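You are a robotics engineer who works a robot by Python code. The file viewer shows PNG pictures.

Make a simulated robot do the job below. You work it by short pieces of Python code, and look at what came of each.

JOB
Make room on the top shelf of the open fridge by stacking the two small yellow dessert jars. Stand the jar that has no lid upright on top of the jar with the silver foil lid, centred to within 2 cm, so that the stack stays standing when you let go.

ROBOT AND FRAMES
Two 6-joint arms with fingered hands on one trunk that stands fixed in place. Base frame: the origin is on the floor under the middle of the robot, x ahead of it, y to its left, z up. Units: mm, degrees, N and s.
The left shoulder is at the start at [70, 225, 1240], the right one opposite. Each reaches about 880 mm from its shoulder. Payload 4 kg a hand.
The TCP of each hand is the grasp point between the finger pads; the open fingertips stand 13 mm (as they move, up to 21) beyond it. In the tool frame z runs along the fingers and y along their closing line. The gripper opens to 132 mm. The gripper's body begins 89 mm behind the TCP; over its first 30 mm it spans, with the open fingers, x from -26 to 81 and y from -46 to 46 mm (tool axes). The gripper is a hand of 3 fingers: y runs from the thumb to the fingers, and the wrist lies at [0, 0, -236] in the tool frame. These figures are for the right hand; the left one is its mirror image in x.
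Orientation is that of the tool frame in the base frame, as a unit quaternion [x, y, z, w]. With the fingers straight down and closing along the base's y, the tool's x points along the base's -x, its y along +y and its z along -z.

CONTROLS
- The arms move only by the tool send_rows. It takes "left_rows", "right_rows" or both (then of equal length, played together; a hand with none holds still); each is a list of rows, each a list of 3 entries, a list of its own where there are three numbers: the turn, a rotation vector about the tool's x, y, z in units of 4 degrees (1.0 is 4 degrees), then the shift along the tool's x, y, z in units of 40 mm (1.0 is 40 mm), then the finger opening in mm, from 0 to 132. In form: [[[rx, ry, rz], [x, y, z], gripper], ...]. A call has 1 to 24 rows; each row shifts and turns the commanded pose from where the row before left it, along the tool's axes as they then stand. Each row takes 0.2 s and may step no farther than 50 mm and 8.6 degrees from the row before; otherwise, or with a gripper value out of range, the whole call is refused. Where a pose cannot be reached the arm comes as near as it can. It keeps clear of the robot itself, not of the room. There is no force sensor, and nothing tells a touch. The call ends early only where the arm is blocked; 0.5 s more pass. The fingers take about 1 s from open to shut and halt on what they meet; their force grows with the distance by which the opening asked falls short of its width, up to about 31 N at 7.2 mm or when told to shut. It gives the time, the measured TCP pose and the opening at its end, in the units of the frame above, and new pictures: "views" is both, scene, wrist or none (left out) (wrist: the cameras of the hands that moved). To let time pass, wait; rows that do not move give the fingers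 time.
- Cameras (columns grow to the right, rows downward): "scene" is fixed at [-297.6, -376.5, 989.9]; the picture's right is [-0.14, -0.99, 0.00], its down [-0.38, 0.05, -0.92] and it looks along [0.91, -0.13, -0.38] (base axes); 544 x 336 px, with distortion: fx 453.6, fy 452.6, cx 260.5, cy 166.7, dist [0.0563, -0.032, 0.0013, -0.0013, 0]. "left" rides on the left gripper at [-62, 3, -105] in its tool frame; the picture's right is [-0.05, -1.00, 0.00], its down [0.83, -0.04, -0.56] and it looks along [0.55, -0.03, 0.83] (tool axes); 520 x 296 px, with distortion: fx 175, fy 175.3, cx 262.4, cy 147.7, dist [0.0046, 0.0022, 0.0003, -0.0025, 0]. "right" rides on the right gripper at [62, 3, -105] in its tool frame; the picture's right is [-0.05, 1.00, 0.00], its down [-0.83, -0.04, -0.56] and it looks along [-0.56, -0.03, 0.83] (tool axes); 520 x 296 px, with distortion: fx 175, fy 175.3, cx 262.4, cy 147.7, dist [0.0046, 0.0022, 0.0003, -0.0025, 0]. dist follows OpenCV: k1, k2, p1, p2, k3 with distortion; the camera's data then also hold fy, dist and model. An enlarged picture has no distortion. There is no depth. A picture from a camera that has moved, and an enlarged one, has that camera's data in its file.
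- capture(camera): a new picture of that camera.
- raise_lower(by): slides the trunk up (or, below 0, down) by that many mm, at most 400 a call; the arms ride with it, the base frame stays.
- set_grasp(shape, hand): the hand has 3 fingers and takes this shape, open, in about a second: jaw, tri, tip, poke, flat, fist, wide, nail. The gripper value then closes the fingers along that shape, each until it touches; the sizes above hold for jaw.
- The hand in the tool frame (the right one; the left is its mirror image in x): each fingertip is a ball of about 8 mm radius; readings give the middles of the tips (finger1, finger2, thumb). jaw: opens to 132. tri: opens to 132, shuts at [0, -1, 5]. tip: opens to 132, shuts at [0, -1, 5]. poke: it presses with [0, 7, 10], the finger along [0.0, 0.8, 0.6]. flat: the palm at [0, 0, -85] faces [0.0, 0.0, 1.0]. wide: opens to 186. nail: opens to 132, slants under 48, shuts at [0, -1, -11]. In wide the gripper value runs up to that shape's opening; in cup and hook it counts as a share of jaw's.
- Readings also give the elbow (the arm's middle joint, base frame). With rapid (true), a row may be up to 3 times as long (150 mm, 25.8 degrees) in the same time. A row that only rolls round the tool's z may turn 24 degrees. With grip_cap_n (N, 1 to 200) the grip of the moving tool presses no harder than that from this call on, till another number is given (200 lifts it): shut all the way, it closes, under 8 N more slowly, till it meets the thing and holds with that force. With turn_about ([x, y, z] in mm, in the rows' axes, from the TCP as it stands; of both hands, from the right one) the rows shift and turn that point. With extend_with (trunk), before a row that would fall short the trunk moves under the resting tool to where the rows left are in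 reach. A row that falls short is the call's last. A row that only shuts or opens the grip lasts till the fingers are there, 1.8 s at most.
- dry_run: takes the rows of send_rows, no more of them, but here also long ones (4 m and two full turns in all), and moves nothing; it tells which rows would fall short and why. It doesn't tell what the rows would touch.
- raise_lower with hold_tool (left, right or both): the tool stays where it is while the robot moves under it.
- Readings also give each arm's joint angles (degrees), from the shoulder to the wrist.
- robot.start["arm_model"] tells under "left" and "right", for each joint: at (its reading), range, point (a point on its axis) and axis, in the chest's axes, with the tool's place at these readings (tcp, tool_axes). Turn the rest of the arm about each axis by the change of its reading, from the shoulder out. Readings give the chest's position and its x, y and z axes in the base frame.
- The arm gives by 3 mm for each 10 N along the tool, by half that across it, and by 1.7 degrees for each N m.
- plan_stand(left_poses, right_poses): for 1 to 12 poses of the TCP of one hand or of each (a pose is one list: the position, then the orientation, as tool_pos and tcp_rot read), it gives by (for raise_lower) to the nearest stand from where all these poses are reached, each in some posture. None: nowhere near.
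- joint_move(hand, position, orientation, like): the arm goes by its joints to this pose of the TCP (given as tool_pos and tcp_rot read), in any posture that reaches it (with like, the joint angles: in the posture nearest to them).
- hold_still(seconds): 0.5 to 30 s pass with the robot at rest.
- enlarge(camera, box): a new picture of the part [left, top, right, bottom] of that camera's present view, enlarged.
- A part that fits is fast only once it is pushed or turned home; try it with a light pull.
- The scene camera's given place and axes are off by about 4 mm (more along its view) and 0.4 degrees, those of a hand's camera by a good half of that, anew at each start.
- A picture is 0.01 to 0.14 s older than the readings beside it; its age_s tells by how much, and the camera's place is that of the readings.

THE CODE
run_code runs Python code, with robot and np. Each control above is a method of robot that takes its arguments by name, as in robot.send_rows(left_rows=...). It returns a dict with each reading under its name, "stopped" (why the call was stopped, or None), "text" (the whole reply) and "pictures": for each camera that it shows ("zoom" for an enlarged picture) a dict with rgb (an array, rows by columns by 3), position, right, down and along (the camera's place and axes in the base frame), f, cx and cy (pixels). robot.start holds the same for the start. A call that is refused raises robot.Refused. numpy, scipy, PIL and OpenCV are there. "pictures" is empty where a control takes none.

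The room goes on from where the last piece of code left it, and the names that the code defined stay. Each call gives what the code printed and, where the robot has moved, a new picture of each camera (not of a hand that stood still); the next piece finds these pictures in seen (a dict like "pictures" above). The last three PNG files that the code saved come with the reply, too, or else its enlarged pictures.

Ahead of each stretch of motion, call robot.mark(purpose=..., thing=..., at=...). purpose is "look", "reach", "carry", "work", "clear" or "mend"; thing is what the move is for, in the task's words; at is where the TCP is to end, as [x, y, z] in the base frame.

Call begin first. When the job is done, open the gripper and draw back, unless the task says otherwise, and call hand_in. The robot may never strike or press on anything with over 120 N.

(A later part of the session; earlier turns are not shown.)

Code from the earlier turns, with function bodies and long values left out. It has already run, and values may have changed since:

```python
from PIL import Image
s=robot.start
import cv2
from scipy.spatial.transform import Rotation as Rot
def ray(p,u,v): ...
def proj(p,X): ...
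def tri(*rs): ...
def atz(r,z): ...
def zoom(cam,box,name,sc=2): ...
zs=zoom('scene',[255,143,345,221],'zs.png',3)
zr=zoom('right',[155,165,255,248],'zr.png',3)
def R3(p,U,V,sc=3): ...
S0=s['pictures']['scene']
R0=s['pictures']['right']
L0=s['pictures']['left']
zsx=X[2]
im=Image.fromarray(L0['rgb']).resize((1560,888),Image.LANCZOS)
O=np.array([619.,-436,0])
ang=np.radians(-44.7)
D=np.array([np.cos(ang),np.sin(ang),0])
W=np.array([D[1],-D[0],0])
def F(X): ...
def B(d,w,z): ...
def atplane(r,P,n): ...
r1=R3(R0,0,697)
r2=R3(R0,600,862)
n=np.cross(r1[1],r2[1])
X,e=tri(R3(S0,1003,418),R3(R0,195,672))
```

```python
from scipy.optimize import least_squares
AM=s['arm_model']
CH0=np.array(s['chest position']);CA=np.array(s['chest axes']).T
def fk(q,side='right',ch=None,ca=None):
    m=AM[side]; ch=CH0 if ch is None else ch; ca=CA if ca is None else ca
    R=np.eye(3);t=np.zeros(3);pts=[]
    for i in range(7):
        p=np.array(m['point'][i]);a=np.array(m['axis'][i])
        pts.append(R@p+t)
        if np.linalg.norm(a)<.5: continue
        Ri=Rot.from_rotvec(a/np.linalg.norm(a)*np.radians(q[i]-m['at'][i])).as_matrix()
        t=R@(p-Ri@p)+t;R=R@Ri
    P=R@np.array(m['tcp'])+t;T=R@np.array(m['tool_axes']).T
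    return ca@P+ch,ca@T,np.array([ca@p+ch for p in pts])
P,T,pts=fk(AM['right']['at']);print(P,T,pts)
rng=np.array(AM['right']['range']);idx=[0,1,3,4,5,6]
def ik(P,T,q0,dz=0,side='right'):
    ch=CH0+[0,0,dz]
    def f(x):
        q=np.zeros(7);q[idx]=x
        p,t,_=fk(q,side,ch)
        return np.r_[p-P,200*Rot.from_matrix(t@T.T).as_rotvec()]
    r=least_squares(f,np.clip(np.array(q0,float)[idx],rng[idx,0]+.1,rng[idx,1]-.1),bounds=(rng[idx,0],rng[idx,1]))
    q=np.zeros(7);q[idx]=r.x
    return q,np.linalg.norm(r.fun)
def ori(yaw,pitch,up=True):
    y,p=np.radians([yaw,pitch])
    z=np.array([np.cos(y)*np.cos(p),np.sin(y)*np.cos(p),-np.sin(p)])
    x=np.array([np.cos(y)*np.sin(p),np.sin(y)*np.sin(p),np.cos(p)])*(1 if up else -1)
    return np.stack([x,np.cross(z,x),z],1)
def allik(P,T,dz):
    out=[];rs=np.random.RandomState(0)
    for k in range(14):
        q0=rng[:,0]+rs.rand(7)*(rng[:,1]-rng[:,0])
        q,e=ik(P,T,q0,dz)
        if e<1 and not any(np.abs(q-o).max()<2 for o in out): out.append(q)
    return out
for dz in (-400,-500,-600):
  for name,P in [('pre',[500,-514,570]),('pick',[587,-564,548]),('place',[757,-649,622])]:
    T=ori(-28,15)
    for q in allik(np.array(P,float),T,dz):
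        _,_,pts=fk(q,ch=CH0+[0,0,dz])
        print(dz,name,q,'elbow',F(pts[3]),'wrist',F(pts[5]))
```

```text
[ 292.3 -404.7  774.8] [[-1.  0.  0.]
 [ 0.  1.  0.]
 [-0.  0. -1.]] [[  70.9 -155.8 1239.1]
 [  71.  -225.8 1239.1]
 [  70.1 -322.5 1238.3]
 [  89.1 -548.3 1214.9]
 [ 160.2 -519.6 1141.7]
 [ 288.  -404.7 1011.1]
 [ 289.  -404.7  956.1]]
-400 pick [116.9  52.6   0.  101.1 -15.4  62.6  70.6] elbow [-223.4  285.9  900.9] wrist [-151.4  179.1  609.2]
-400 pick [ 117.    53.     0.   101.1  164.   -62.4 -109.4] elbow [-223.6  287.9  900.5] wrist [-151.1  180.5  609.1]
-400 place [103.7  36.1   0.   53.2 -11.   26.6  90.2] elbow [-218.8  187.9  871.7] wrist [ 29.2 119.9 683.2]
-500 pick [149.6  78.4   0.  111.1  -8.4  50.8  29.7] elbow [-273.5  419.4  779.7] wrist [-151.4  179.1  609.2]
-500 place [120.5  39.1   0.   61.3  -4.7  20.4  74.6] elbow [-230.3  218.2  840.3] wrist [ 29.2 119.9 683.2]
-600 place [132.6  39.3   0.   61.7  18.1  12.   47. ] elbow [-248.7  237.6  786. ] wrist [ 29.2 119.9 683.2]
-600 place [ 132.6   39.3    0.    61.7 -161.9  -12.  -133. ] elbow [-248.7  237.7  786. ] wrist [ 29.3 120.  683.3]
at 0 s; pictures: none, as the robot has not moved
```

```python
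for a,b in [((503,372),(985,765)),((503,574),(928,575)),((515,755),(897,470)),((503,574),(985,765)),((515,755),(928,575))]:
    X,e=tri(R3(S0,*a),R3(R0,*b));print(a,b,F(X),np.array(e))
def pose(r,side='right'):
    return np.array(r[side+'_tool_pos'],float),Rot.from_quat(r[side+'_tcp_rot']).as_matrix()
P,T=pose(s)
tips=np.array([P+T@np.array(t) for t in s['right_fingertips']])
ze=robot.enlarge(camera='scene',box=[150,80,290,170])['pictures']['zoom']
im=cv2.resize(ze['rgb'],None,fx=3,fy=3,interpolation=cv2.INTER_CUBIC)
for t,uv in zip(tips,proj(ze,tips)):
    r=8*ze['f']/((t-ze['position'])@ze['along'])*3
    cv2.circle(im,tuple(np.round(uv*3+1).astype(int)),int(r),(0,255,0),1)
Image.fromarray(im).save('ze.png')
zf=zoom('scene',[0,0,272,168],'zf.png',3)
zg=zoom('right',[200,130,400,296],'zg.png',3)
```

```text
(503, 372) (985, 765) [-156.8   -7.6  747.9] [1.9 1.9]
(503, 574) (928, 575) [-132.9  -49.9  589.4] [0.2 0.2]
(515, 755) (897, 470) [-127.3  -59.3  438.6] [0.2 0.2]
(503, 574) (985, 765) [-179.    10.7  693.8] [62.8 62.8]
(515, 755) (928, 575) [  28.8 -288.2  299.2] [42.1 42.1]
at 0 s; pictures: ze.png, zf.png, zg.png
```

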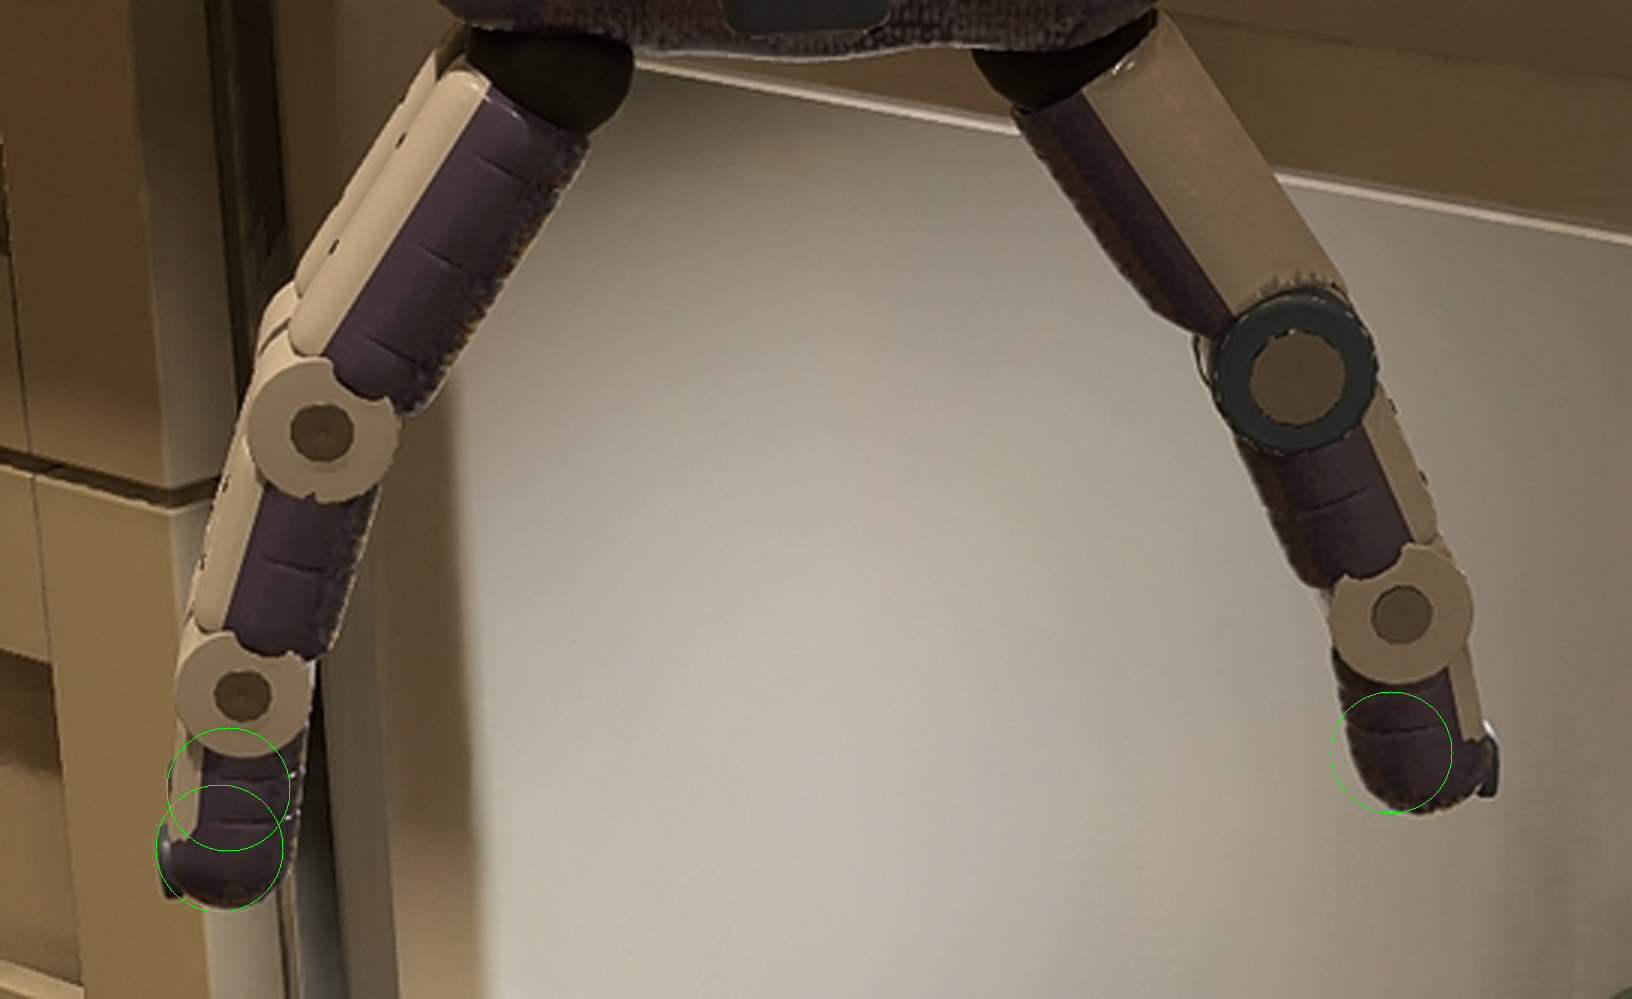

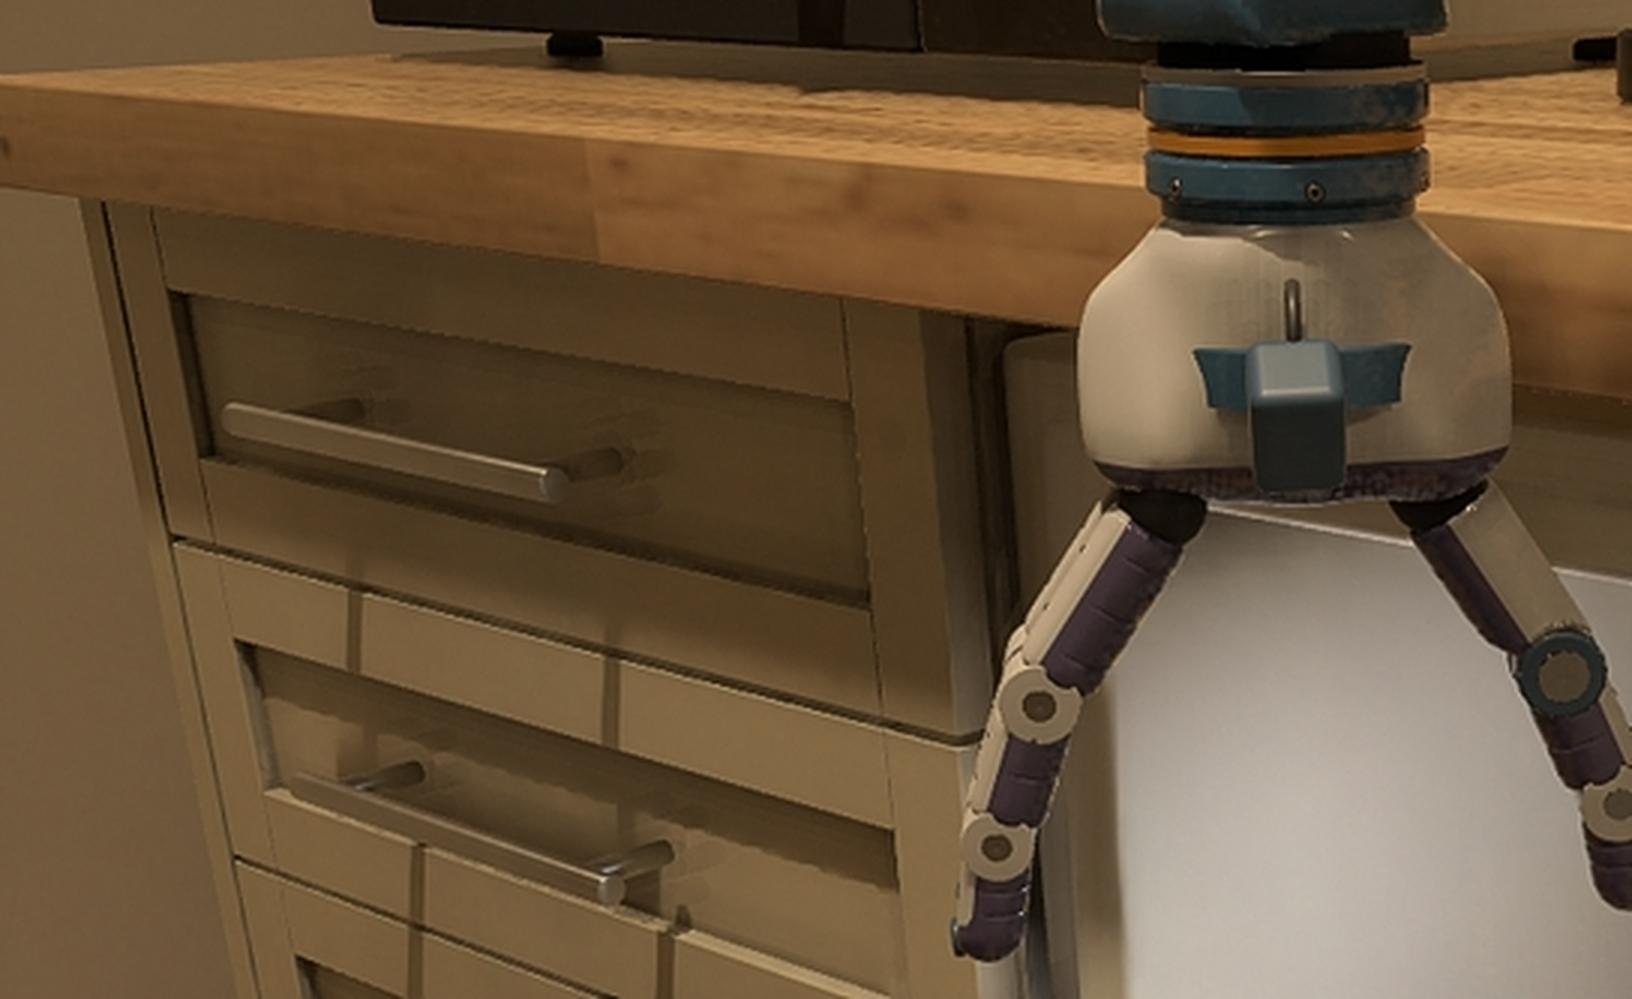

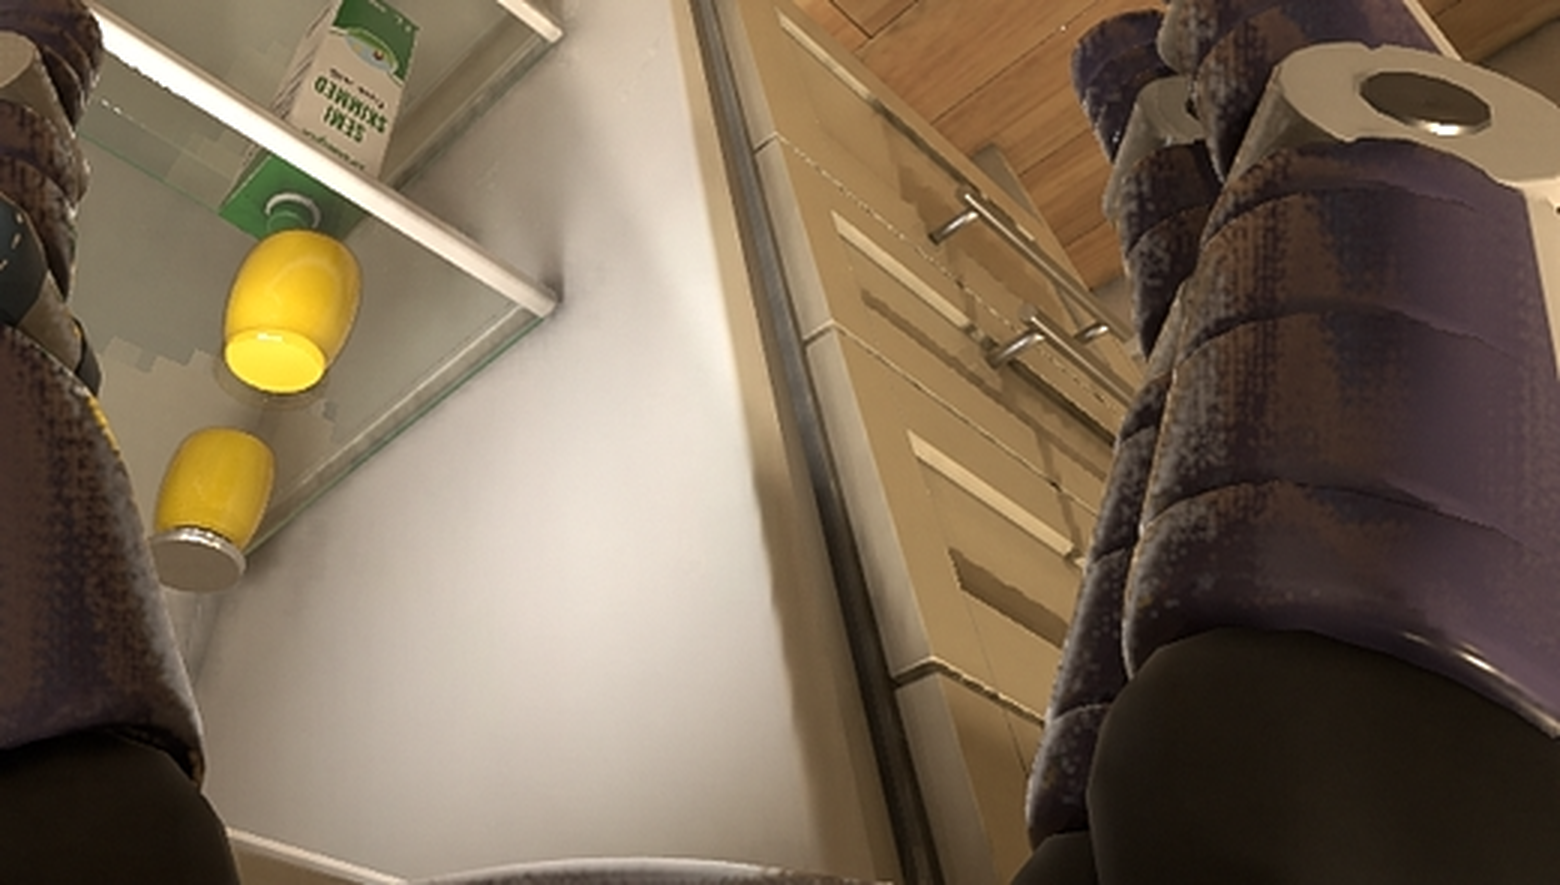

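```python
Ry=Rot.from_rotvec([0,0.018,0]).as_matrix()
def chest(dz): 
    c=CH0+[0,0,dz]; return c+np.array([0.018*c[2],0,0]),Ry@CA
def fk2(q,dz,side='right'):
    c,a=chest(dz);return fk(q,side,c,a)
print(fk2(AM['right']['at'],0)[0],fk2(AM['left']['at'],0,'left')[0])
def ik(P,T,q0,dz=0,side='right'):
    def f(x):
        q=np.zeros(7);q[idx]=x
        p,t,_=fk2(q,dz,side)
        return np.r_[p-P,200*Rot.from_matrix(t@T.T).as_rotvec()]
    r=least_squares(f,np.clip(np.array(q0,float)[idx],rng[idx,0]+.1,rng[idx,1]-.1),bounds=(rng[idx,0],rng[idx,1]),max_nfev=40)
    q=np.zeros(7);q[idx]=r.x
    return q,np.linalg.norm(r.fun)
boxes={'worktop':([-162,-900,868],[500,1500,915]),'top':([-112,-50,808],[500,500,870]),'lwall':([-112,-60,0],[500,-3,870]),
 'cab':([-165,-900,0],[500,-50,870]),'rwall':([-112,453,0],[500,900,870]),'housing':([-75,280,745],[100,453,810]),'shelf':([-5,0,495],[340,453,515]),'stuff':([-100,-900,915],[500,1500,1200])}
def Fm(X): X=np.atleast_2d(X)-O; return np.stack([X@D,X@W,X[:,2]],1)
def dbox(p,lo,hi):
    a=np.maximum(np.array(lo)-p,p-np.array(hi));return np.linalg.norm(np.maximum(a,0),axis=1)+np.minimum(a.max(1),0)
du=np.array([-350,125.])/np.hypot(350,125);dn=np.array([du[1],-du[0]])
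def ddoor(p):
    r=p[:,:2]-[-140,445];return dbox(np.stack([r@du,r@dn,p[:,2]],1),[-20,0,50],[560,70,850])
def spheres(q,dz):
    P,T,pts=fk2(q,dz);out=[]
    fa=(pts[4]-pts[5]);fa/=np.linalg.norm(fa);ua=pts[2]-pts[1];ua/=np.linalg.norm(ua)
    for t in np.linspace(0,320,9): out.append((pts[1]+ua*t,55,'upper'))
    out.append((pts[3],60,'elbow'))
    for t in np.linspace(0,310,12): out.append((pts[5]+fa*t,48,'fore'))
    for z in (-236,-210,-180,-150): out.append((P+T@[0,0,z],40,'wrist'))
    for y in (-22,22):
        for z in (-110,-135): out.append((P+T@[0,y,z],28,'palm'))
    out.append((P+T@[65,0,-110],20,'cam'))
    return out,P,T
def clear(q,dz,op=None):
    sp,P,T=spheres(q,dz)
    if op is not None:
        for x,sg in ((12,1),(-12,1),(0,-1)):
            sp.append((P+T@[x,sg*(op/2+8),5],10,'tip'));sp.append((P+T@[x,sg*(op/4+35),-45],12,'knuckle'))
    p=Fm(np.array([a[0] for a in sp]));r=np.array([a[1] for a in sp]);res=[]
    for n,(lo,hi) in boxes.items():
        d=dbox(p,lo,hi)-r;i=d.argmin();res.append((round(float(d[i])),n,sp[i][2]))
    d=ddoor(p)-r;i=d.argmin();res.append((round(float(d[i])),'door',sp[i][2]))
    return sorted(res)
qg=np.array([125,50,0,90,-10,40,70.])
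for dz in (-400,-450,-500,-550,-600):
  for pitch in (3,10):
    for name,P,yaw in [('pick',[587,-564,548],-22),('place',[757,-649,632],-18)]:
        q,e=ik(np.array(P,float),ori(yaw,pitch),qg,dz)
        print(dz,pitch,name,q,round(e),clear(q,dz)[:3])
```

```text
[ 306.2 -404.7  770.1] [546.7 224.2 769.6]
-400 3 pick [108.2  53.1   0.   97.2 -28.8  77.4  79.6] 0 [(-31, 'worktop', 'fore'), (12, 'top', 'fore'), (16, 'shelf', 'palm')]
-400 3 place [100.6  40.7   0.   52.9 -31.8  44.6 106. ] 0 [(-41, 'top', 'fore'), (-33, 'worktop', 'fore'), (43, 'stuff', 'fore')]
-400 10 pick [116.5  59.1   0.  100.8 -29.8  65.9  72.5] 0 [(-24, 'worktop', 'fore'), (16, 'top', 'fore'), (28, 'shelf', 'palm')]
-400 10 place [105.9  41.9   0.   55.6 -36.7  35.6 106.7] 0 [(-49, 'top', 'fore'), (-48, 'worktop', 'fore'), (27, 'stuff', 'fore')]
-450 3 pick [124.   65.6   0.  104.1 -34.6  68.1  66.4] 0 [(6, 'worktop', 'fore'), (16, 'shelf', 'palm'), (35, 'top', 'fore')]
-450 3 place [110.9  43.3   0.   59.2 -34.9  41.  101.9] 0 [(-34, 'top', 'fore'), (-25, 'worktop', 'fore'), (36, 'housing', 'fore')]
-450 10 pick [135.5  75.6   0.  106.8 -31.4  53.9  52.4] 0 [(22, 'door', 'fore'), (28, 'shelf', 'palm'), (32, 'worktop', 'fore')]
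-450 10 place [115.6  44.2   0.   60.6 -38.8  31.2 102.7] 0 [(-41, 'top', 'fore'), (-35, 'worktop', 'fore'), (31, 'housing', 'fore')]
-500 3 pick [148.7  90.    0.  109.1 -36.1  50.7  38.1] 4 [(-11, 'door', 'fore'), (13, 'shelf', 'palm'), (86, 'rwall', 'fore')]
-500 3 place [120.1  45.4   0.   63.2 -37.   36.2  98.3] 0 [(-21, 'top', 'fore'), (-8, 'worktop', 'fore'), (25, 'housing', 'fore')]
-500 10 pick [153.   90.    0.  110.3 -23.   47.7  27.2] 13 [(-9, 'door', 'fore'), (20, 'shelf', 'palm'), (86, 'rwall', 'fore')]
-500 10 place [124.1  45.7   0.   63.5 -40.1  25.9  99.4] 0 [(-29, 'top', 'fore'), (-15, 'worktop', 'fore'), (23, 'housing', 'fore')]
-550 3 pick [155.8  90.    0.  111.8 -27.8  52.8  29. ] 21 [(-9, 'door', 'upper'), (5, 'shelf', 'palm'), (87, 'rwall', 'fore')]
-550 3 place [128.1  46.6   0.   65.3 -38.2  30.6  95.5] 0 [(-2, 'top', 'fore'), (17, 'worktop', 'fore'), (18, 'housing', 'fore')]
-550 10 pick [161.4  90.    0.  113.  -11.8  50.7  15.7] 28 [(-9, 'door', 'upper'), (17, 'shelf', 'palm'), (83, 'lwall', 'palm')]
-550 10 place [131.3  46.4   0.   64.6 -41.1  20.1  97.4] 0 [(-13, 'top', 'fore'), (11, 'worktop', 'fore'), (17, 'housing', 'fore')]
-600 3 pick [164.7  90.    0.  114.3 -16.7  54.3  17.6] 33 [(-10, 'door', 'upper'), (5, 'shelf', 'palm'), (77, 'lwall', 'palm')]
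-600 3 place [134.8  46.8   0.   65.6 -39.   24.6  93.8] 0 [(17, 'housing', 'fore'), (19, 'top', 'fore'), (47, 'worktop', 'fore')]
-600 10 pick [170.   88.3   0.  114.8   0.5  53.4   5.3] 37 [(-9, 'door', 'upper'), (20, 'shelf', 'palm'), (72, 'lwall', 'palm')]
-600 10 place [137.1  46.    0.   64.  -43.2  14.   98.1] 0 [(8, 'top', 'fore'), (14, 'housing', 'fore'), (39, 'worktop', 'fore')]
at 0 s; pictures: none, as the robot has not moved
```

```python
for dz in (-600,-650,-700,-750):
  for pitch in (4,10):
    for name,P,yaws in [('pre',[587,-564,552],(-45,-55)),('pick',[587,-564,548],(-45,-55)),('place',[757,-649,632],(-28,-20))]:
      for yaw in yaws:
        T=ori(yaw,pitch);PP=np.array(P,float)-(T[:,2]*70 if name=='pre' else 0)
        q,e=ik(PP,T,qg,dz)
        print(dz,pitch,name,yaw,q,round(e),clear(q,dz)[:3])
```

```text
-600 4 pre -45 [156.4  63.3   0.  131.    6.4  88.6  35.6] 0 [(47, 'door', 'upper'), (66, 'lwall', 'palm'), (86, 'top', 'fore')]
-600 4 pre -55 [145.7  32.7   0.  125.4  32.7  88.6  60.4] 0 [(33, 'lwall', 'palm'), (43, 'worktop', 'fore'), (77, 'cab', 'palm')]
-600 4 pick -45 [149.6  56.6   0.  116.9   7.8  77.   42.9] 0 [(27, 'shelf', 'palm'), (65, 'worktop', 'fore'), (66, 'lwall', 'palm')]
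-600 4 pick -55 [142.2  39.9   0.  112.9  26.   81.   54.2] 0 [(24, 'shelf', 'palm'), (36, 'worktop', 'fore'), (43, 'lwall', 'palm')]
-600 4 place -28 [134.9  42.3   0.   69.   -6.   27.7  67.2] 0 [(14, 'top', 'fore'), (38, 'worktop', 'fore'), (40, 'lwall', 'palm')]
-600 4 place -20 [135.4  46.    0.   66.5 -31.6  23.6  87.4] 0 [(17, 'top', 'fore'), (22, 'housing', 'fore'), (44, 'worktop', 'fore')]
-600 10 pre -45 [164.2  67.2   0.  131.3  13.8  83.9  26.9] 0 [(28, 'door', 'upper'), (66, 'lwall', 'palm'), (97, 'shelf', 'palm')]
-600 10 pre -55 [151.7  34.4   0.  125.7  37.   81.8  54.4] 0 [(33, 'lwall', 'palm'), (52, 'worktop', 'fore'), (78, 'cab', 'palm')]
-600 10 pick -45 [154.5  58.2   0.  117.1  14.3  71.6  36.6] 0 [(35, 'shelf', 'palm'), (66, 'door', 'upper'), (66, 'lwall', 'palm')]
-600 10 pick -55 [146.5  41.    0.  113.2  30.6  75.1  49.3] 0 [(32, 'shelf', 'palm'), (36, 'worktop', 'fore'), (42, 'lwall', 'fore')]
-600 10 place -28 [136.8  41.7   0.   67.5   4.2  19.4  57.3] 0 [(4, 'top', 'fore'), (32, 'worktop', 'fore'), (39, 'lwall', 'palm')]
-600 10 place -20 [137.3  45.3   0.   65.  -31.1  14.4  87.1] 0 [(7, 'top', 'fore'), (20, 'housing', 'fore'), (37, 'worktop', 'fore')]
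-650 4 pre -45 [168.3  68.1   0.  132.1  10.6  86.5  23.9] 0 [(22, 'door', 'upper'), (66, 'lwall', 'palm'), (90, 'shelf', 'palm')]
-650 4 pre -55 [155.   33.8   0.  126.4  35.2  85.7  52.7] 0 [(33, 'lwall', 'palm'), (73, 'worktop', 'fore'), (77, 'cab', 'palm')]
-650 4 pick -45 [159.7  59.5   0.  118.1  11.6  74.4  33.2] 0 [(27, 'shelf', 'palm'), (55, 'door', 'upper'), (66, 'lwall', 'palm')]
-650 4 pick -55 [150.9  41.3   0.  114.1  28.3  78.9  46.6] 0 [(24, 'shelf', 'palm'), (43, 'lwall', 'palm'), (67, 'worktop', 'fore')]
-650 4 place -28 [139.8  41.5   0.   67.5   0.2  22.4  59.8] 0 [(37, 'top', 'fore'), (40, 'lwall', 'palm'), (48, 'housing', 'fore')]
-650 4 place -20 [140.4  45.1   0.   65.1 -30.9  17.4  86. ] 0 [(27, 'housing', 'fore'), (40, 'top', 'fore'), (55, 'lwall', 'palm')]
-650 10 pre -45 [170.   59.7   0.  130.7  23.   81.9  26.9] 6 [(43, 'door', 'upper'), (60, 'lwall', 'palm'), (95, 'shelf', 'palm')]
-650 10 pre -55 [160.4  34.4   0.  125.8  41.1  78.8  46.7] 0 [(33, 'lwall', 'palm'), (78, 'cab', 'palm'), (82, 'worktop', 'fore')]
-650 10 pick -45 [163.7  59.5   0.  117.7  19.8  69.8  27.7] 0 [(35, 'shelf', 'palm'), (51, 'door', 'upper'), (66, 'lwall', 'palm')]
-650 10 pick -55 [154.6  41.6   0.  113.7  34.3  73.2  41.6] 0 [(32, 'shelf', 'palm'), (42, 'lwall', 'fore'), (68, 'worktop', 'fore')]
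-650 10 place -28 [141.1  40.6   0.   65.2  17.3  14.6  43.6] 0 [(25, 'top', 'fore'), (39, 'lwall', 'palm'), (47, 'housing', 'fore')]
-650 10 place -20 [141.5  44.    0.   62.7 -31.4   8.1  87.1] 0 [(24, 'housing', 'fore'), (29, 'top', 'fore'), (55, 'lwall', 'palm')]
-700 4 pre -45 [170.   53.3   0.  130.3  22.   84.1  31.4] 12 [(55, 'lwall', 'palm'), (62, 'door', 'upper'), (85, 'shelf', 'palm')]
-700 4 pre -55 [163.3  33.3   0.  125.9  39.1  81.8  45.5] 0 [(33, 'lwall', 'palm'), (77, 'cab', 'palm'), (84, 'shelf', 'palm')]
-700 4 pick -45 [167.8  58.9   0.  117.9  17.4  71.6  26. ] 0 [(27, 'shelf', 'palm'), (47, 'door', 'upper'), (66, 'lwall', 'palm')]
-700 4 pick -55 [158.4  41.    0.  113.9  32.   76.   39.6] 0 [(24, 'shelf', 'palm'), (43, 'lwall', 'palm'), (73, 'cab', 'fore')]
-700 4 place -28 [143.4  40.    0.   64.4   9.8  16.8  50.1] 0 [(40, 'lwall', 'palm'), (58, 'housing', 'fore'), (60, 'top', 'fore')]
-700 4 place -20 [143.8  43.4   0.   61.8 -32.5  11.   88.1] 0 [(40, 'housing', 'fore'), (55, 'lwall', 'palm'), (64, 'top', 'fore')]
-700 10 pre -45 [170.   44.6   0.  127.6  33.3  78.1  34. ] 22 [(46, 'lwall', 'palm'), (86, 'shelf', 'palm'), (91, 'cab', 'palm')]
-700 10 pre -55 [167.8  32.8   0.  124.3  46.4  75.   39.5] 0 [(33, 'lwall', 'palm'), (78, 'cab', 'palm'), (92, 'shelf', 'palm')]
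-700 10 pick -45 [170.   56.4   0.  116.6  27.   67.3  22.5] 1 [(35, 'shelf', 'palm'), (52, 'door', 'upper'), (64, 'lwall', 'palm')]
-700 10 pick -55 [161.5  40.5   0.  112.8  39.3  70.5  34.7] 0 [(32, 'shelf', 'palm'), (42, 'lwall', 'fore'), (74, 'cab', 'fore')]
-700 10 place -28 [143.8  38.7   0.   61.   42.   10.2  19.2] 0 [(39, 'lwall', 'palm'), (48, 'top', 'fore'), (55, 'housing', 'fore')]
-700 10 place -20 [144.1  41.9   0.   58.4 -63.3   1.8 120.1] 0 [(35, 'housing', 'fore'), (52, 'top', 'fore'), (55, 'lwall', 'palm')]
-750 4 pre -45 [170.   40.1   0.  126.5  31.4  80.7  37.2] 28 [(41, 'lwall', 'palm'), (76, 'shelf', 'palm'), (86, 'cab', 'palm')]
-750 4 pre -55 [170.   30.9   0.  123.8  44.3  77.2  39. ] 1 [(32, 'lwall', 'palm'), (77, 'cab', 'palm'), (84, 'shelf', 'palm')]
-750 4 pick -45 [170.   50.4   0.  115.2  25.7  68.8  26.6] 8 [(22, 'shelf', 'palm'), (57, 'lwall', 'palm'), (72, 'door', 'upper')]
-750 4 pick -55 [164.6  39.1   0.  112.2  37.   72.4  33.3] 0 [(24, 'shelf', 'palm'), (43, 'lwall', 'palm'), (73, 'cab', 'fore')]
-750 4 place -28 [145.3  37.8   0.   59.2  28.   11.1  32.8] 0 [(40, 'lwall', 'palm'), (72, 'housing', 'fore'), (83, 'top', 'fore')]
-750 4 place -20 [145.6  41.    0.   56.5 -51.2   4.5 108.4] 0 [(55, 'lwall', 'palm'), (57, 'housing', 'fore'), (83, 'top', 'cam')]
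-750 10 pre -45 [170.   33.5   0.  122.8  41.9  74.2  36.2] 40 [(30, 'lwall', 'palm'), (74, 'shelf', 'palm'), (76, 'cab', 'palm')]
-750 10 pre -55 [170.   26.1   0.  119.7  54.   71.3  35.9] 12 [(21, 'lwall', 'palm'), (64, 'cab', 'fore'), (84, 'shelf', 'palm')]
-750 10 pick -45 [170.   45.6   0.  112.5  36.1  64.1  24.2] 14 [(27, 'shelf', 'palm'), (52, 'lwall', 'palm'), (90, 'door', 'upper')]
-750 10 pick -55 [166.9  38.    0.  110.4  45.2  67.2  28.1] 0 [(32, 'shelf', 'palm'), (42, 'lwall', 'fore'), (74, 'cab', 'fore')]
-750 10 place -28 [144.9  36.3   0.   54.7  88.7   8.7 -26.3] 0 [(39, 'lwall', 'palm'), (69, 'housing', 'fore'), (70, 'top', 'fore')]
-750 10 place -20 [144.8  39.3   0.   51.7  -1.7  -6.4  60.5] 0 [(52, 'housing', 'fore'), (55, 'lwall', 'palm'), (73, 'top', 'cam')]
at 0 s; pictures: none, as the robot has not moved
```

```python
import itertools,time
t0=time.time()
res=[]
for d,w,z,yaw,pitch in itertools.product((-120,-80,-40),(110,150),(580,630),(-50,-60),(5,20,35)):
    P=B(d,w,z);T=ori(yaw,pitch);q=np.array([110,30,0,110,20,80,70.]);mc=999;ok=True;qs=[]
    for dz in (-280,-380,-480,-580,-680):
        q,e=ik(P,T,q,dz)
        if e>1: ok=False;break
        c=clear(q,dz,100)[0];qs.append(q)
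        if c[0]<mc: mc=c[0];cc=(dz,c)
    if ok: res.append((mc,(d,w,z,yaw,pitch),cc,qs[0],qs[-1]))
res.sort(key=lambda r:-r[0])
for r in res[:14]: print(r)
print(time.time()-t0)
q0=np.array(s['right_joint angles'])
for dz in (0,-200,-250,-280,-300): print(dz,clear(q0,dz,132)[:3])
```

```text
(31, (-80, 110, 580, -60, 5), (-280, (31, 'lwall', 'knuckle')), array([ 89. ,   5.6,   0. , 100.7,  54.2,  92.3, 100.5]), array([167.7,  14.8,   0. , 137. ,  56.9,  80.7,  57.7]))
(17, (-40, 110, 580, -60, 5), (-380, (17, 'worktop', 'fore')), array([89.4, 10.1,  0. , 95.4, 49.6, 89.3, 95.6]), array([165.1,  24. ,   0. , 130.5,  50.6,  82.9,  51. ]))
10.202706336975098
0 [(39, 'worktop', 'palm'), (72, 'top', 'knuckle'), (96, 'stuff', 'fore')]
-200 [(41, 'worktop', 'fore'), (87, 'top', 'fore'), (91, 'door', 'fore')]
-250 [(44, 'worktop', 'fore'), (52, 'door', 'fore'), (91, 'top', 'fore')]
-280 [(30, 'door', 'fore'), (47, 'worktop', 'fore'), (93, 'top', 'fore')]
-300 [(14, 'door', 'fore'), (48, 'worktop', 'fore'), (94, 'top', 'fore')]
at 0 s; pictures: none, as the robot has not moved
```

```python
res=[]
for d,w,z,yaw,pitch in itertools.product((-120,-90,-60),(110,130,150),(740,),(-50,-55,-60),(4,)):
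    P=B(d,w,z);T=ori(yaw,pitch);q=np.array([80,15,0,100,40,90,100.]);mc=999;ok=True;qs=[]
    for dz in (0,-100,-200,-300,-400,-510):
        q,e=ik(P,T,q,dz)
        if e>1: ok=False;break
        c=clear(q,dz,100)[0];qs.append(q)
        if c[0]<mc: mc=c[0];cc=(dz,c)
    if ok:
        c=clear(q,-670,100)[0]
        res.append((mc,(d,w,z,yaw,pitch),cc,c,qs[0],qs[-1]))
res.sort(key=lambda r:-r[0])
for r in res[:14]: print(r)
print()
res=[]
for d,w,z,yaw,pitch in itertools.product((-100,-80,-60),(115,125,135),(560,590),(-56,-62,-68),(-5,4)):
    P=B(d,w,z);T=ori(yaw,pitch);q=np.array([90,10,0,100,50,90,100.]);mc=999;ok=True;qs=[]
    for dz in (-270,-370,-470,-670):
        q,e=ik(P,T,q,dz)
        if e>1: ok=False;break
        c=clear(q,dz,90)[0];qs.append(q)
        if c[0]<mc: mc=c[0];cc=(dz,c)
    if ok: res.append((mc,(d,w,z,yaw,pitch),cc,qs[0],qs[-1]))
res.sort(key=lambda r:-r[0])
for r in res[:8]: print(r)
```

```text
(44, (-120, 110, 740, -60, 4), (0, (44, 'lwall', 'knuckle')), (47, 'lwall', 'knuckle'), array([65.8, -0. ,  0. , 76.2, 59.8, 91.8, 99.9]), array([168.2,  -0. ,   0. , 143.8,  63.6,  74.8,  69.1]))
(43, (-90, 130, 740, -60, 4), (0, (43, 'worktop', 'cam')), (54, 'lwall', 'knuckle'), array([65.8,  4.6,  0. , 74.7, 55.3, 90. , 99.3]), array([168.6,  22.8,   0. , 141.9,  51.4,  89. ,  57.4]))
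(35, (-90, 110, 740, -55, 4), (0, (35, 'lwall', 'knuckle')), (38, 'lwall', 'knuckle'), array([65.8,  4.3,  0. , 75.3, 50.8, 91.2, 99.3]), array([168.8,  21.3,   0. , 142.6,  48.1,  85.8,  58.4]))
(32, (-90, 110, 740, -60, 4), (0, (32, 'lwall', 'knuckle')), (34, 'lwall', 'knuckle'), array([66. ,  2.7,  0. , 72.7, 57.2, 89.2, 97.1]), array([166.1,  12.1,   0. , 139.5,  57.2,  81.9,  62.5]))
(32, (-60, 110, 740, -55, 4), (0, (32, 'top', 'cam')), (36, 'lwall', 'knuckle'), array([65.9,  6.7,  0. , 71.3, 48.4, 88. , 96.6]), array([167.5,  29.7,   0. , 137.8,  42.6,  87.7,  51.5]))
(29, (-60, 110, 740, -60, 4), (0, (29, 'top', 'cam')), (33, 'lwall', 'knuckle'), array([65.9,  5.2,  0. , 68.5, 55. , 86.2, 94.1]), array([164.3,  20.6,   0. , 134.8,  51.8,  84.9,  56.6]))
(29, (-60, 130, 740, -60, 4), (0, (29, 'top', 'cam')), (53, 'lwall', 'knuckle'), array([65.8,  7.1,  0. , 70.6, 53.1, 86.9, 96.3]), array([167.2,  30.7,   0. , 137.1,  45.8,  90.8,  51. ]))

(54, (-100, 135, 560, -68, -5), (-370, (54, 'worktop', 'fore')), array([76.2,  2.7,  0. , 85.5, 66.5, 98.6, 99.8]), array([153.5,   9.5,   0. , 137.9,  61. ,  95.8,  73.4]))
(50, (-100, 135, 590, -68, 4), (-370, (50, 'worktop', 'fore')), array([ 88.2,   3.4,   0. , 100.5,  64.4,  91.6, 102.1]), array([166.9,   9.3,   0. , 137.8,  66.4,  82.7,  60.8]))
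(49, (-100, 125, 560, -62, -5), (-270, (49, 'lwall', 'knuckle')), array([ 75.9,   3.3,   0. ,  87.9,  60.4, 100.8, 101.7]), array([154.8,  12.8,   0. , 140.9,  53.3,  97.3,  73.3]))
(49, (-100, 135, 560, -68, 4), (-370, (49, 'worktop', 'fore')), array([ 82.9,   3. ,   0. ,  94.2,  64.7,  90.8, 101.3]), array([161.1,   9.5,   0. , 138.2,  65. ,  84.8,  66.7]))
(49, (-100, 135, 590, -68, -5), (-370, (49, 'worktop', 'fore')), array([ 81.6,   3. ,   0. ,  92.6,  66.4,  99.5, 101.2]), array([159.7,   9.6,   0. , 138.2,  61.2,  93.7,  68. ]))
(46, (-100, 125, 560, -68, -5), (-270, (46, 'lwall', 'knuckle')), array([76.3,  1.6,  0. , 84.5, 67.5, 98.2, 98.6]), array([152.8,   5.4,   0. , 136.6,  63.8,  92.8,  74.3]))
(46, (-100, 125, 560, -68, 4), (-270, (46, 'lwall', 'knuckle')), array([ 83. ,   1.8,   0. ,  93.1,  65.9,  90.3, 100.3]), array([160.3,   5.3,   0. , 136.9,  67.6,  81.7,  67.5]))
(46, (-100, 125, 590, -68, -5), (-270, (46, 'lwall', 'knuckle')), array([ 81.8,   1.8,   0. ,  91.5,  67.5,  99. , 100.1]), array([158.9,   5.5,   0. , 136.9,  64. ,  90.7,  69. ]))
at 0 s; pictures: none, as the robot has not moved
```

```python
from scipy.spatial.transform import Slerp
PA=B(-95,130,570);TA=ori(-64,4)
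for dz1 in (0,-150,-270):
    qA,e=ik(PA+[0,0,0 if dz1==-270 else 270+dz1 if dz1==-150 else 170],TA,[85,4,0,96,62,90,100],dz1)
    print('dz',dz1,qA,e)
    for t in np.linspace(0,1,11):
        q=q0+(qA-q0)*t;P,T,pts=fk2(q,dz1)
        print(round(t,1),F(P),'wr',F(pts[5]),'el',F(pts[3]),clear(q,dz1,110)[:2])
print('cartesian')
dz1=-270
P0,T0,_=fk2(q0,dz1);sl=Slerp([0,1],Rot.from_matrix([T0,TA]));q=q0.copy()
print(np.degrees(Rot.from_matrix(T0.T@TA).magnitude()))
W0=P0-236*T0[:,2];WA=PA-236*TA[:,2]
for t in np.linspace(0,1,11):
    T=sl(t).as_matrix();P=W0+(WA-W0)*t+236*T[:,2]
    q,e=ik(P,T,q,dz1);_,_,pts=fk2(q,dz1)
    print(round(t,1),q,round(e),F(P),'wr',F(pts[5]),'el',F(pts[3]),clear(q,dz1,110)[:2])
```

```text
dz 0 [66.   3.1  0.  73.2 60.8 88.8 97.8] 3.704472622659445e-13
0.0 [-244.   197.8  770.1] wr [-244.2  197.8 1006.4] el [-282.2  437.2 1213.7] [(39, 'worktop', 'palm'), (76, 'top', 'knuckle')]
0.1 [-216.8  272.6  763.7] wr [-226.3  212.3  992. ] el [-258.4  409.1 1240.8] [(14, 'worktop', 'palm'), (46, 'top', 'knuckle')]
0.2 [-183.9  332.3  772.4] wr [-209.   220.2  978.9] el [-236.1  372.2 1258. ] [(-13, 'worktop', 'palm'), (12, 'top', 'knuckle')]
0.3 [-146.8  371.8  789.7] wr [-193.3  220.3  965.1] el [-217.3  328.5 1264.1] [(-40, 'worktop', 'palm'), (-24, 'top', 'knuckle')]
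0.4 [-108.3  388.3  808.8] wr [-181.2  212.   948.4] el [-204.   280.7 1258.9] [(-47, 'worktop', 'wrist'), (-36, 'top', 'tip')]
0.5 [-72.5 381.8 823.4] wr [-175.   195.7  927. ] el [-197.9  231.3 1243.1] [(-61, 'worktop', 'wrist'), (-33, 'top', 'tip')]
0.6 [-44.3 354.4 828.7] wr [-177.3  172.5  900.1] el [-200.5  182.7 1218. ] [(-55, 'worktop', 'wrist'), (-31, 'top', 'tip')]
0.7 [-28.7 310.2 821.9] wr [-190.8  144.3  867.8] el [-212.9  137.4 1185.8] [(-49, 'top', 'palm'), (-30, 'worktop', 'cam')]
0.8 [-30.  254.3 803.1] wr [-217.7  113.3  831.2] el [-235.6   97.1 1149.2] [(-36, 'top', 'palm'), (-32, 'worktop', 'cam')]
0.9 [-51.7 192.4 774.3] wr [-259.7   81.8  792.9] el [-268.6   63.1 1111.2] [(0, 'worktop', 'cam'), (7, 'top', 'palm')]
1.0 [-95. 130. 740.] wr [-317.5   52.1  756.5] el [-310.9   36.4 1075. ] [(44, 'worktop', 'cam'), (46, 'top', 'tip')]
dz -150 [ 84.4   4.5   0.   97.8  59.4  92.9 102.6] 1.359624558695059e-12
0.0 [-245.9  199.7  620.1] wr [-246.1  199.7  856.4] el [-284.1  439.1 1063.7] [(37, 'worktop', 'fore'), (86, 'top', 'fore')]
0.1 [-225.1  255.1  621.5] wr [-235.   203.4  851.9] el [-260.7  411.6 1092.1] [(25, 'worktop', 'fore'), (75, 'top', 'fore')]
0.2 [-199.6  299.   632.8] wr [-225.1  201.8  846.8] el [-239.6  376.3 1113.3] [(12, 'worktop', 'fore'), (64, 'stuff', 'fore')]
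0.3 [-170.9  328.4  650.5] wr [-217.2  194.7  839.9] el [-222.1  334.6 1126.5] [(1, 'worktop', 'fore'), (46, 'stuff', 'fore')]
0.4 [-141.   341.4  670.7] wr [-212.5  182.5  830.4] el [-209.3  288.3 1131.2] [(-6, 'worktop', 'fore'), (17, 'housing', 'knuckle')]
0.5 [-112.4  337.7  689.6] wr [-212.1  165.7  817.6] el [-202.5  239.4 1127.7] [(-10, 'worktop', 'fore'), (-6, 'housing', 'knuckle')]
0.6 [-88.3 317.9 704.1] wr [-217.4  145.3  801.1] el [-202.5  189.7 1116.5] [(-8, 'worktop', 'fore'), (10, 'housing', 'knuckle')]
0.7 [-71.7 284.1 712. ] wr [-229.6  122.3  780.9] el [-210.1  141.1 1098.6] [(-2, 'worktop', 'fore'), (14, 'top', 'cam')]
0.8 [-65.7 239.1 712. ] wr [-249.8   98.2  757.7] el [-225.8   95.3 1075.6] [(13, 'worktop', 'fore'), (19, 'top', 'cam')]
0.9 [-72.9 186.5 704.2] wr [-279.    74.3  732.4] el [-249.6   53.8 1049.3] [(36, 'worktop', 'fore'), (39, 'top', 'cam')]
1.0 [-95. 130. 690.] wr [-317.5   52.1  706.5] el [-281.4   17.7 1021.5] [(47, 'lwall', 'knuckle'), (67, 'worktop', 'fore')]
dz -270 [ 84.5   4.4   0.   97.5  59.4  92.7 102.3] 1.5486604699512656e-12
0.0 [-247.5  201.2  500.1] wr [-247.6  201.2  736.4] el [-285.6  440.6  943.7] [(37, 'door', 'fore'), (46, 'worktop', 'fore')]
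0.1 [-226.4  256.7  501.5] wr [-236.4  205.   731.9] el [-262.2  413.1  972.1] [(26, 'worktop', 'fore'), (67, 'door', 'fore')]
0.2 [-200.7  300.5  512.8] wr [-226.3  203.4  726.8] el [-241.2  377.8  993.3] [(7, 'worktop', 'fore'), (59, 'top', 'fore')]
0.3 [-171.7  329.8  530.5] wr [-218.2  196.3  719.9] el [-223.6  336.1 1006.5] [(-8, 'worktop', 'fore'), (46, 'top', 'fore')]
0.4 [-141.5  342.8  550.7] wr [-213.2  184.   710.5] el [-210.9  289.8 1011.3] [(-19, 'worktop', 'fore'), (34, 'stuff', 'fore')]
0.5 [-112.8  338.9  569.7] wr [-212.7  167.1  697.7] el [-204.   240.9 1007.8] [(-25, 'worktop', 'fore'), (27, 'stuff', 'fore')]
0.6 [-88.5 318.9 584.2] wr [-217.8  146.5  681.2] el [-204.   191.2  996.6] [(-23, 'worktop', 'fore'), (27, 'stuff', 'fore')]
0.7 [-71.8 284.9 592. ] wr [-229.8  123.3  661.1] el [-211.7  142.5  978.8] [(-18, 'worktop', 'fore'), (36, 'stuff', 'fore')]
0.8 [-65.7 239.7 592. ] wr [-249.9   98.8  637.8] el [-227.4   96.7  955.9] [(-4, 'worktop', 'fore'), (52, 'top', 'fore')]
0.9 [-72.8 186.8 584.2] wr [-279.    74.6  612.5] el [-251.2   55.2  929.5] [(17, 'worktop', 'fore'), (69, 'cab', 'fore')]
1.0 [-95. 130. 570.] wr [-317.5   52.1  586.5] el [-283.    19.1  901.8] [(47, 'lwall', 'knuckle'), (52, 'worktop', 'fore')]
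cartesian
134.43195458274542
0.0 [134.1  90.9   0.  122.1  59.8  52.2 132.4] 0 [-247.5  201.2  500.1] wr [-247.7  201.2  736.4] el [-286.1  441.1  943. ] [(37, 'door', 'fore'), (46, 'worktop', 'fore')]
0.1 [117.2  61.9   0.  120.8  56.2  38.6 149.6] 0 [-242.4  225.1  488.6] wr [-254.6  186.3  721.5] el [-218.6  320.7 1008.4] [(-1, 'worktop', 'fore'), (44, 'stuff', 'fore')]
0.2 [110.5  50.    0.  119.3  54.9  40.9 152.4] 0 [-231.7  245.6  484.1] wr [-261.6  171.3  706.5] el [-205.2  254.8 1009. ] [(-9, 'worktop', 'fore'), (30, 'stuff', 'fore')]
0.3 [105.5  40.9   0.  117.5  56.2  45.6 150.8] 0 [-216.4  260.5  485.9] wr [-268.6  156.4  691.5] el [-203.4  202.3 1000.3] [(-12, 'worktop', 'fore'), (29, 'stuff', 'fore')]
0.4 [101.5  33.3   0.  115.4  58.6  51.5 146.9] 0 [-197.6  268.4  493. ] wr [-275.6  141.4  676.5] el [-208.3  159.   987.7] [(-10, 'worktop', 'fore'), (35, 'stuff', 'fore')]
0.5 [ 98.   26.7   0.  113.1  61.2  58.  141.6] 0 [-176.8  267.9  504.4] wr [-282.6  126.5  661.5] el [-217.2  123.1  973.6] [(-6, 'worktop', 'fore'), (44, 'stuff', 'fore')]
0.6 [ 94.9  21.    0.  110.5  63.2  65.  135.4] 0 [-155.5  258.2  518.5] wr [-289.6  111.6  646.5] el [-228.7   93.3  959. ] [(2, 'worktop', 'fore'), (57, 'stuff', 'fore')]
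0.7 [ 92.1  16.    0.  107.6  64.3  72.3 128.4] 0 [-135.3  239.1  533.7] wr [-296.6   96.7  631.5] el [-241.7   68.6  944.4] [(10, 'worktop', 'fore'), (70, 'stuff', 'fore')]
0.8 [ 89.5  11.7   0.  104.5  64.2  79.5 120.6] 0 [-117.6  210.8  548.4] wr [-303.6   81.8  616.5] el [-255.4   48.5  930. ] [(23, 'worktop', 'fore'), (69, 'cab', 'fore')]
0.9 [ 87.    7.8   0.  101.1  62.6  86.4 112. ] 0 [-103.8  174.   561. ] wr [-310.6   66.9  601.5] el [-269.3   32.1  915.8] [(38, 'worktop', 'fore'), (62, 'cab', 'fore')]
1.0 [ 84.5   4.4   0.   97.5  59.4  92.7 102.3] 0 [-95. 130. 570.] wr [-317.5   52.1  586.5] el [-283.    19.1  901.8] [(47, 'lwall', 'knuckle'), (52, 'worktop', 'fore')]
at 0 s; pictures: none, as the robot has not moved
```

```python
print('appliance feet',[F(atz(R3(S0,*uv),913)) for uv in [(1150,95),(900,55),(285,25)]])
PA=B(-100,130,700);TA=ori(-64,4)
P0,T0=pose(s);sl=Slerp([0,1],Rot.from_matrix([T0,TA]))
W0=P0-236*T0[:,2];WA=PA-236*TA[:,2]
def sweep(N,bk,bw,bz):
    out=[]
    for t in np.linspace(0,1,N+1)[1:]:
        T=sl(t).as_matrix();Wp=W0+(WA-W0)*t+4*t*(1-t)*(-bk*D+bw*W+np.array([0,0,bz]))
        out.append((Wp+236*T[:,2],T))
    return out
for b in [(0,0,0),(25,0,-15),(40,0,-20)]:
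    q=q0.copy();print(b)
    for P,T in sweep(10,*b):
        q,e=ik(P,T,q,0);_,_,pts=fk2(q,0)
        print(q,round(e),F(P),'wr',F(pts[5]),'el',F(pts[3]),clear(q,0,110)[:2])
```

```text
appliance feet [array([ 17.5, 314.5, 913. ]), array([166.5,  67.9, 913. ]), array([  95.8, -542.2,  913. ])]
(0, 0, 0)
[112.4  56.4   0.  118.7  53.5  33.6 156.1] 0 [-239.2  221.6  744.4] wr [-251.4  182.7  977.2] el [-206.7  286.8 1275.3] [(38, 'worktop', 'palm'), (45, 'stuff', 'fore')]
[103.1  43.2   0.  115.   51.8  35.  160.8] 0 [-229.4  242.4  725.9] wr [-259.3  168.2  948.3] el [-198.4  210.8 1258.4] [(33, 'stuff', 'fore'), (38, 'worktop', 'palm')]
[ 96.   33.5   0.  110.6  54.8  39.2 158.5] 0 [-214.9  257.8  713.7] wr [-267.2  153.6  919.3] el [-204.1  156.3 1231.9] [(32, 'stuff', 'fore'), (41, 'worktop', 'palm')]
[ 90.   25.9   0.  105.7  59.6  44.9 152.7] 0 [-197.1  266.   706.8] wr [-275.1  139.1  890.3] el [-216.8  116.5 1203. ] [(44, 'stuff', 'fore'), (47, 'top', 'knuckle')]
[ 84.5  19.7   0.  100.3  64.2  51.6 145.1] 0 [-177.2  265.8  704.2] wr [-283.   124.6  861.4] el [-233.    87.9 1174.2] [(43, 'housing', 'tip'), (44, 'top', 'knuckle')]
[ 79.4  14.8   0.   94.2  67.6  59.  136.7] 0 [-156.8  256.6  704.3] wr [-290.9  110.   832.4] el [-251.    68.1 1146. ] [(46, 'housing', 'tip'), (46, 'top', 'knuckle')]
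[ 74.3  10.7   0.   87.3  69.3  66.8 127.5] 0 [-137.5  237.9  705.6] wr [-298.8   95.5  803.4] el [-270.    55.3 1118.4] [(51, 'top', 'knuckle'), (59, 'worktop', 'cam')]
[ 69.1   7.3   0.   79.7  69.   74.4 117.6] 0 [-120.7  210.   706.3] wr [-306.7   81.   774.5] el [-289.7   48.6 1091.2] [(61, 'top', 'knuckle'), (61, 'worktop', 'cam')]
[ 63.6   4.6   0.   70.9  66.5  81.4 106.6] 0 [-107.8  173.6  705. ] wr [-314.6   66.6  745.5] el [-310.4   47.5 1063.8] [(69, 'top', 'cam'), (69, 'worktop', 'cam')]
[57.5  2.3  0.  60.4 61.8 86.7 94.1] 0 [-100.  130.  700.] wr [-322.5   52.1  716.5] el [-333.3   52.3 1035.2] [(48, 'lwall', 'knuckle'), (74, 'top', 'cam')]
(25, 0, -15)
[148.8 125.6   0.  119.3  38.7  84.9 105.9] 0 [-248.2  221.6  739. ] wr [-260.4  182.7  971.8] el [-390.1  459.3 1063.4] [(47, 'worktop', 'palm'), (78, 'top', 'knuckle')]
[152.5 140.    0.  115.7  19.5  94.7  88.5] 0 [-245.4  242.4  716.3] wr [-275.2  168.2  938.7] el [-440.6  432.2 1007. ] [(55, 'worktop', 'palm'), (79, 'top', 'knuckle')]
[153.7 147.    0.  112.1   5.1  95.9  74.6] 7 [-235.9  257.8  701.1] wr [-284.6  162.6  912.3] el [-467.3  413.8  984.2] [(61, 'worktop', 'palm'), (75, 'top', 'knuckle')]
[152.7 147.    0.  110.3  -1.1  92.8  65.3] 27 [-221.1  266.   692.4] wr [-286.2  171.5  900. ] el [-470.6  417.1  986. ] [(58, 'worktop', 'palm'), (63, 'top', 'knuckle')]
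[152.  147.    0.  109.1  -7.6  89.   55.9] 47 [-202.2  265.8  689.2] wr [-287.5  177.9  892. ] el [-472.8  419.3  987.3] [(48, 'top', 'knuckle'), (51, 'housing', 'tip')]
[151.4 147.    0.  108.3 -14.2  84.   46.3] 67 [-180.8  256.6  689.9] wr [-289.2  182.6  886.6] el [-474.7  421.1  988.4] [(30, 'housing', 'tip'), (33, 'top', 'knuckle')]
[150.7 147.    0.  107.8 -20.9  77.4  36.6] 86 [-158.5  237.9  693. ] wr [-291.4  186.9  882. ] el [-476.7  423.1  989.7] [(21, 'top', 'knuckle'), (22, 'worktop', 'cam')]
[150.1 147.    0.  107.  -27.8  68.8  26.8] 105 [-136.7  210.   696.7] wr [-293.1  192.1  876.4] el [-478.5  424.9  990.8] [(1, 'worktop', 'cam'), (14, 'top', 'knuckle')]
[150.  147.    0.  105.3 -35.   58.   17.3] 122 [-116.8  173.6  699.6] wr [-292.   198.   868.4] el [-479.   425.4  991.1] [(-10, 'worktop', 'cam'), (12, 'top', 'knuckle')]
[150.8 147.    0.  102.5 -42.7  45.8   8.6] 138 [-100.  130.  700.] wr [-285.5  203.6  858.4] el [-476.4  422.8  989.5] [(-14, 'worktop', 'cam'), (11, 'top', 'cam')]
(40, 0, -20)
[148.3 126.4   0.  119.8  37.8  85.1 106. ] 0 [-253.6  221.6  737.2] wr [-265.8  182.7  970. ] el [-394.6  459.9 1061. ] [(53, 'worktop', 'palm'), (83, 'top', 'knuckle')]
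[151.5 141.4   0.  116.5  17.9  94.7  88.4] 0 [-255.   242.4  713.1] wr [-284.8  168.2  935.5] el [-449.9  432.3 1004.1] [(65, 'worktop', 'palm'), (89, 'top', 'knuckle')]
[151.7 147.    0.  113.4   5.5  94.9  75.7] 11 [-248.5  257.8  696.9] wr [-295.   167.5  911.1] el [-473.7  420.2  987.9] [(72, 'worktop', 'palm'), (86, 'top', 'knuckle')]
[150.5 147.    0.  111.7  -0.6  91.9  66.5] 32 [-235.5  266.   687.6] wr [-297.4  176.8  899.2] el [-477.4  423.8  990.1] [(69, 'worktop', 'palm'), (75, 'top', 'knuckle')]
[149.8 147.    0.  110.5  -7.   88.3  57.1] 52 [-217.2  265.8  684.2] wr [-298.7  182.9  891.5] el [-479.5  425.9  991.5] [(59, 'top', 'knuckle'), (63, 'worktop', 'palm')]
[149.4 147.    0.  109.7 -13.6  83.7  47.3] 72 [-195.2  256.6  685.1] wr [-299.6  187.1  886.5] el [-480.8  427.2  992.4] [(42, 'housing', 'tip'), (43, 'top', 'knuckle')]
[149.  147.    0.  109.  -20.4  77.2  37.3] 91 [-171.1  237.9  688.8] wr [-300.3  190.6  882.2] el [-481.9  428.2  993.1] [(28, 'top', 'knuckle'), (30, 'worktop', 'cam')]
[148.8 147.    0.  107.9 -27.5  68.7  27.3] 108 [-146.3  210.   693.5] wr [-299.8  194.8  876.7] el [-482.4  428.8  993.4] [(6, 'worktop', 'cam'), (18, 'top', 'knuckle')]
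[149.2 147.    0.  105.9 -34.9  58.   17.5] 124 [-122.2  173.6  697.8] wr [-295.8  199.5  868.6] el [-481.1  427.5  992.6] [(-9, 'worktop', 'cam'), (14, 'top', 'knuckle')]
[150.8 147.    0.  102.5 -42.7  45.8   8.6] 138 [-100.  130.  700.] wr [-285.5  203.6  858.4] el [-476.4  422.8  989.5] [(-14, 'worktop', 'cam'), (11, 'top', 'cam')]
at 0 s; pictures: none, as the robot has not moved
```

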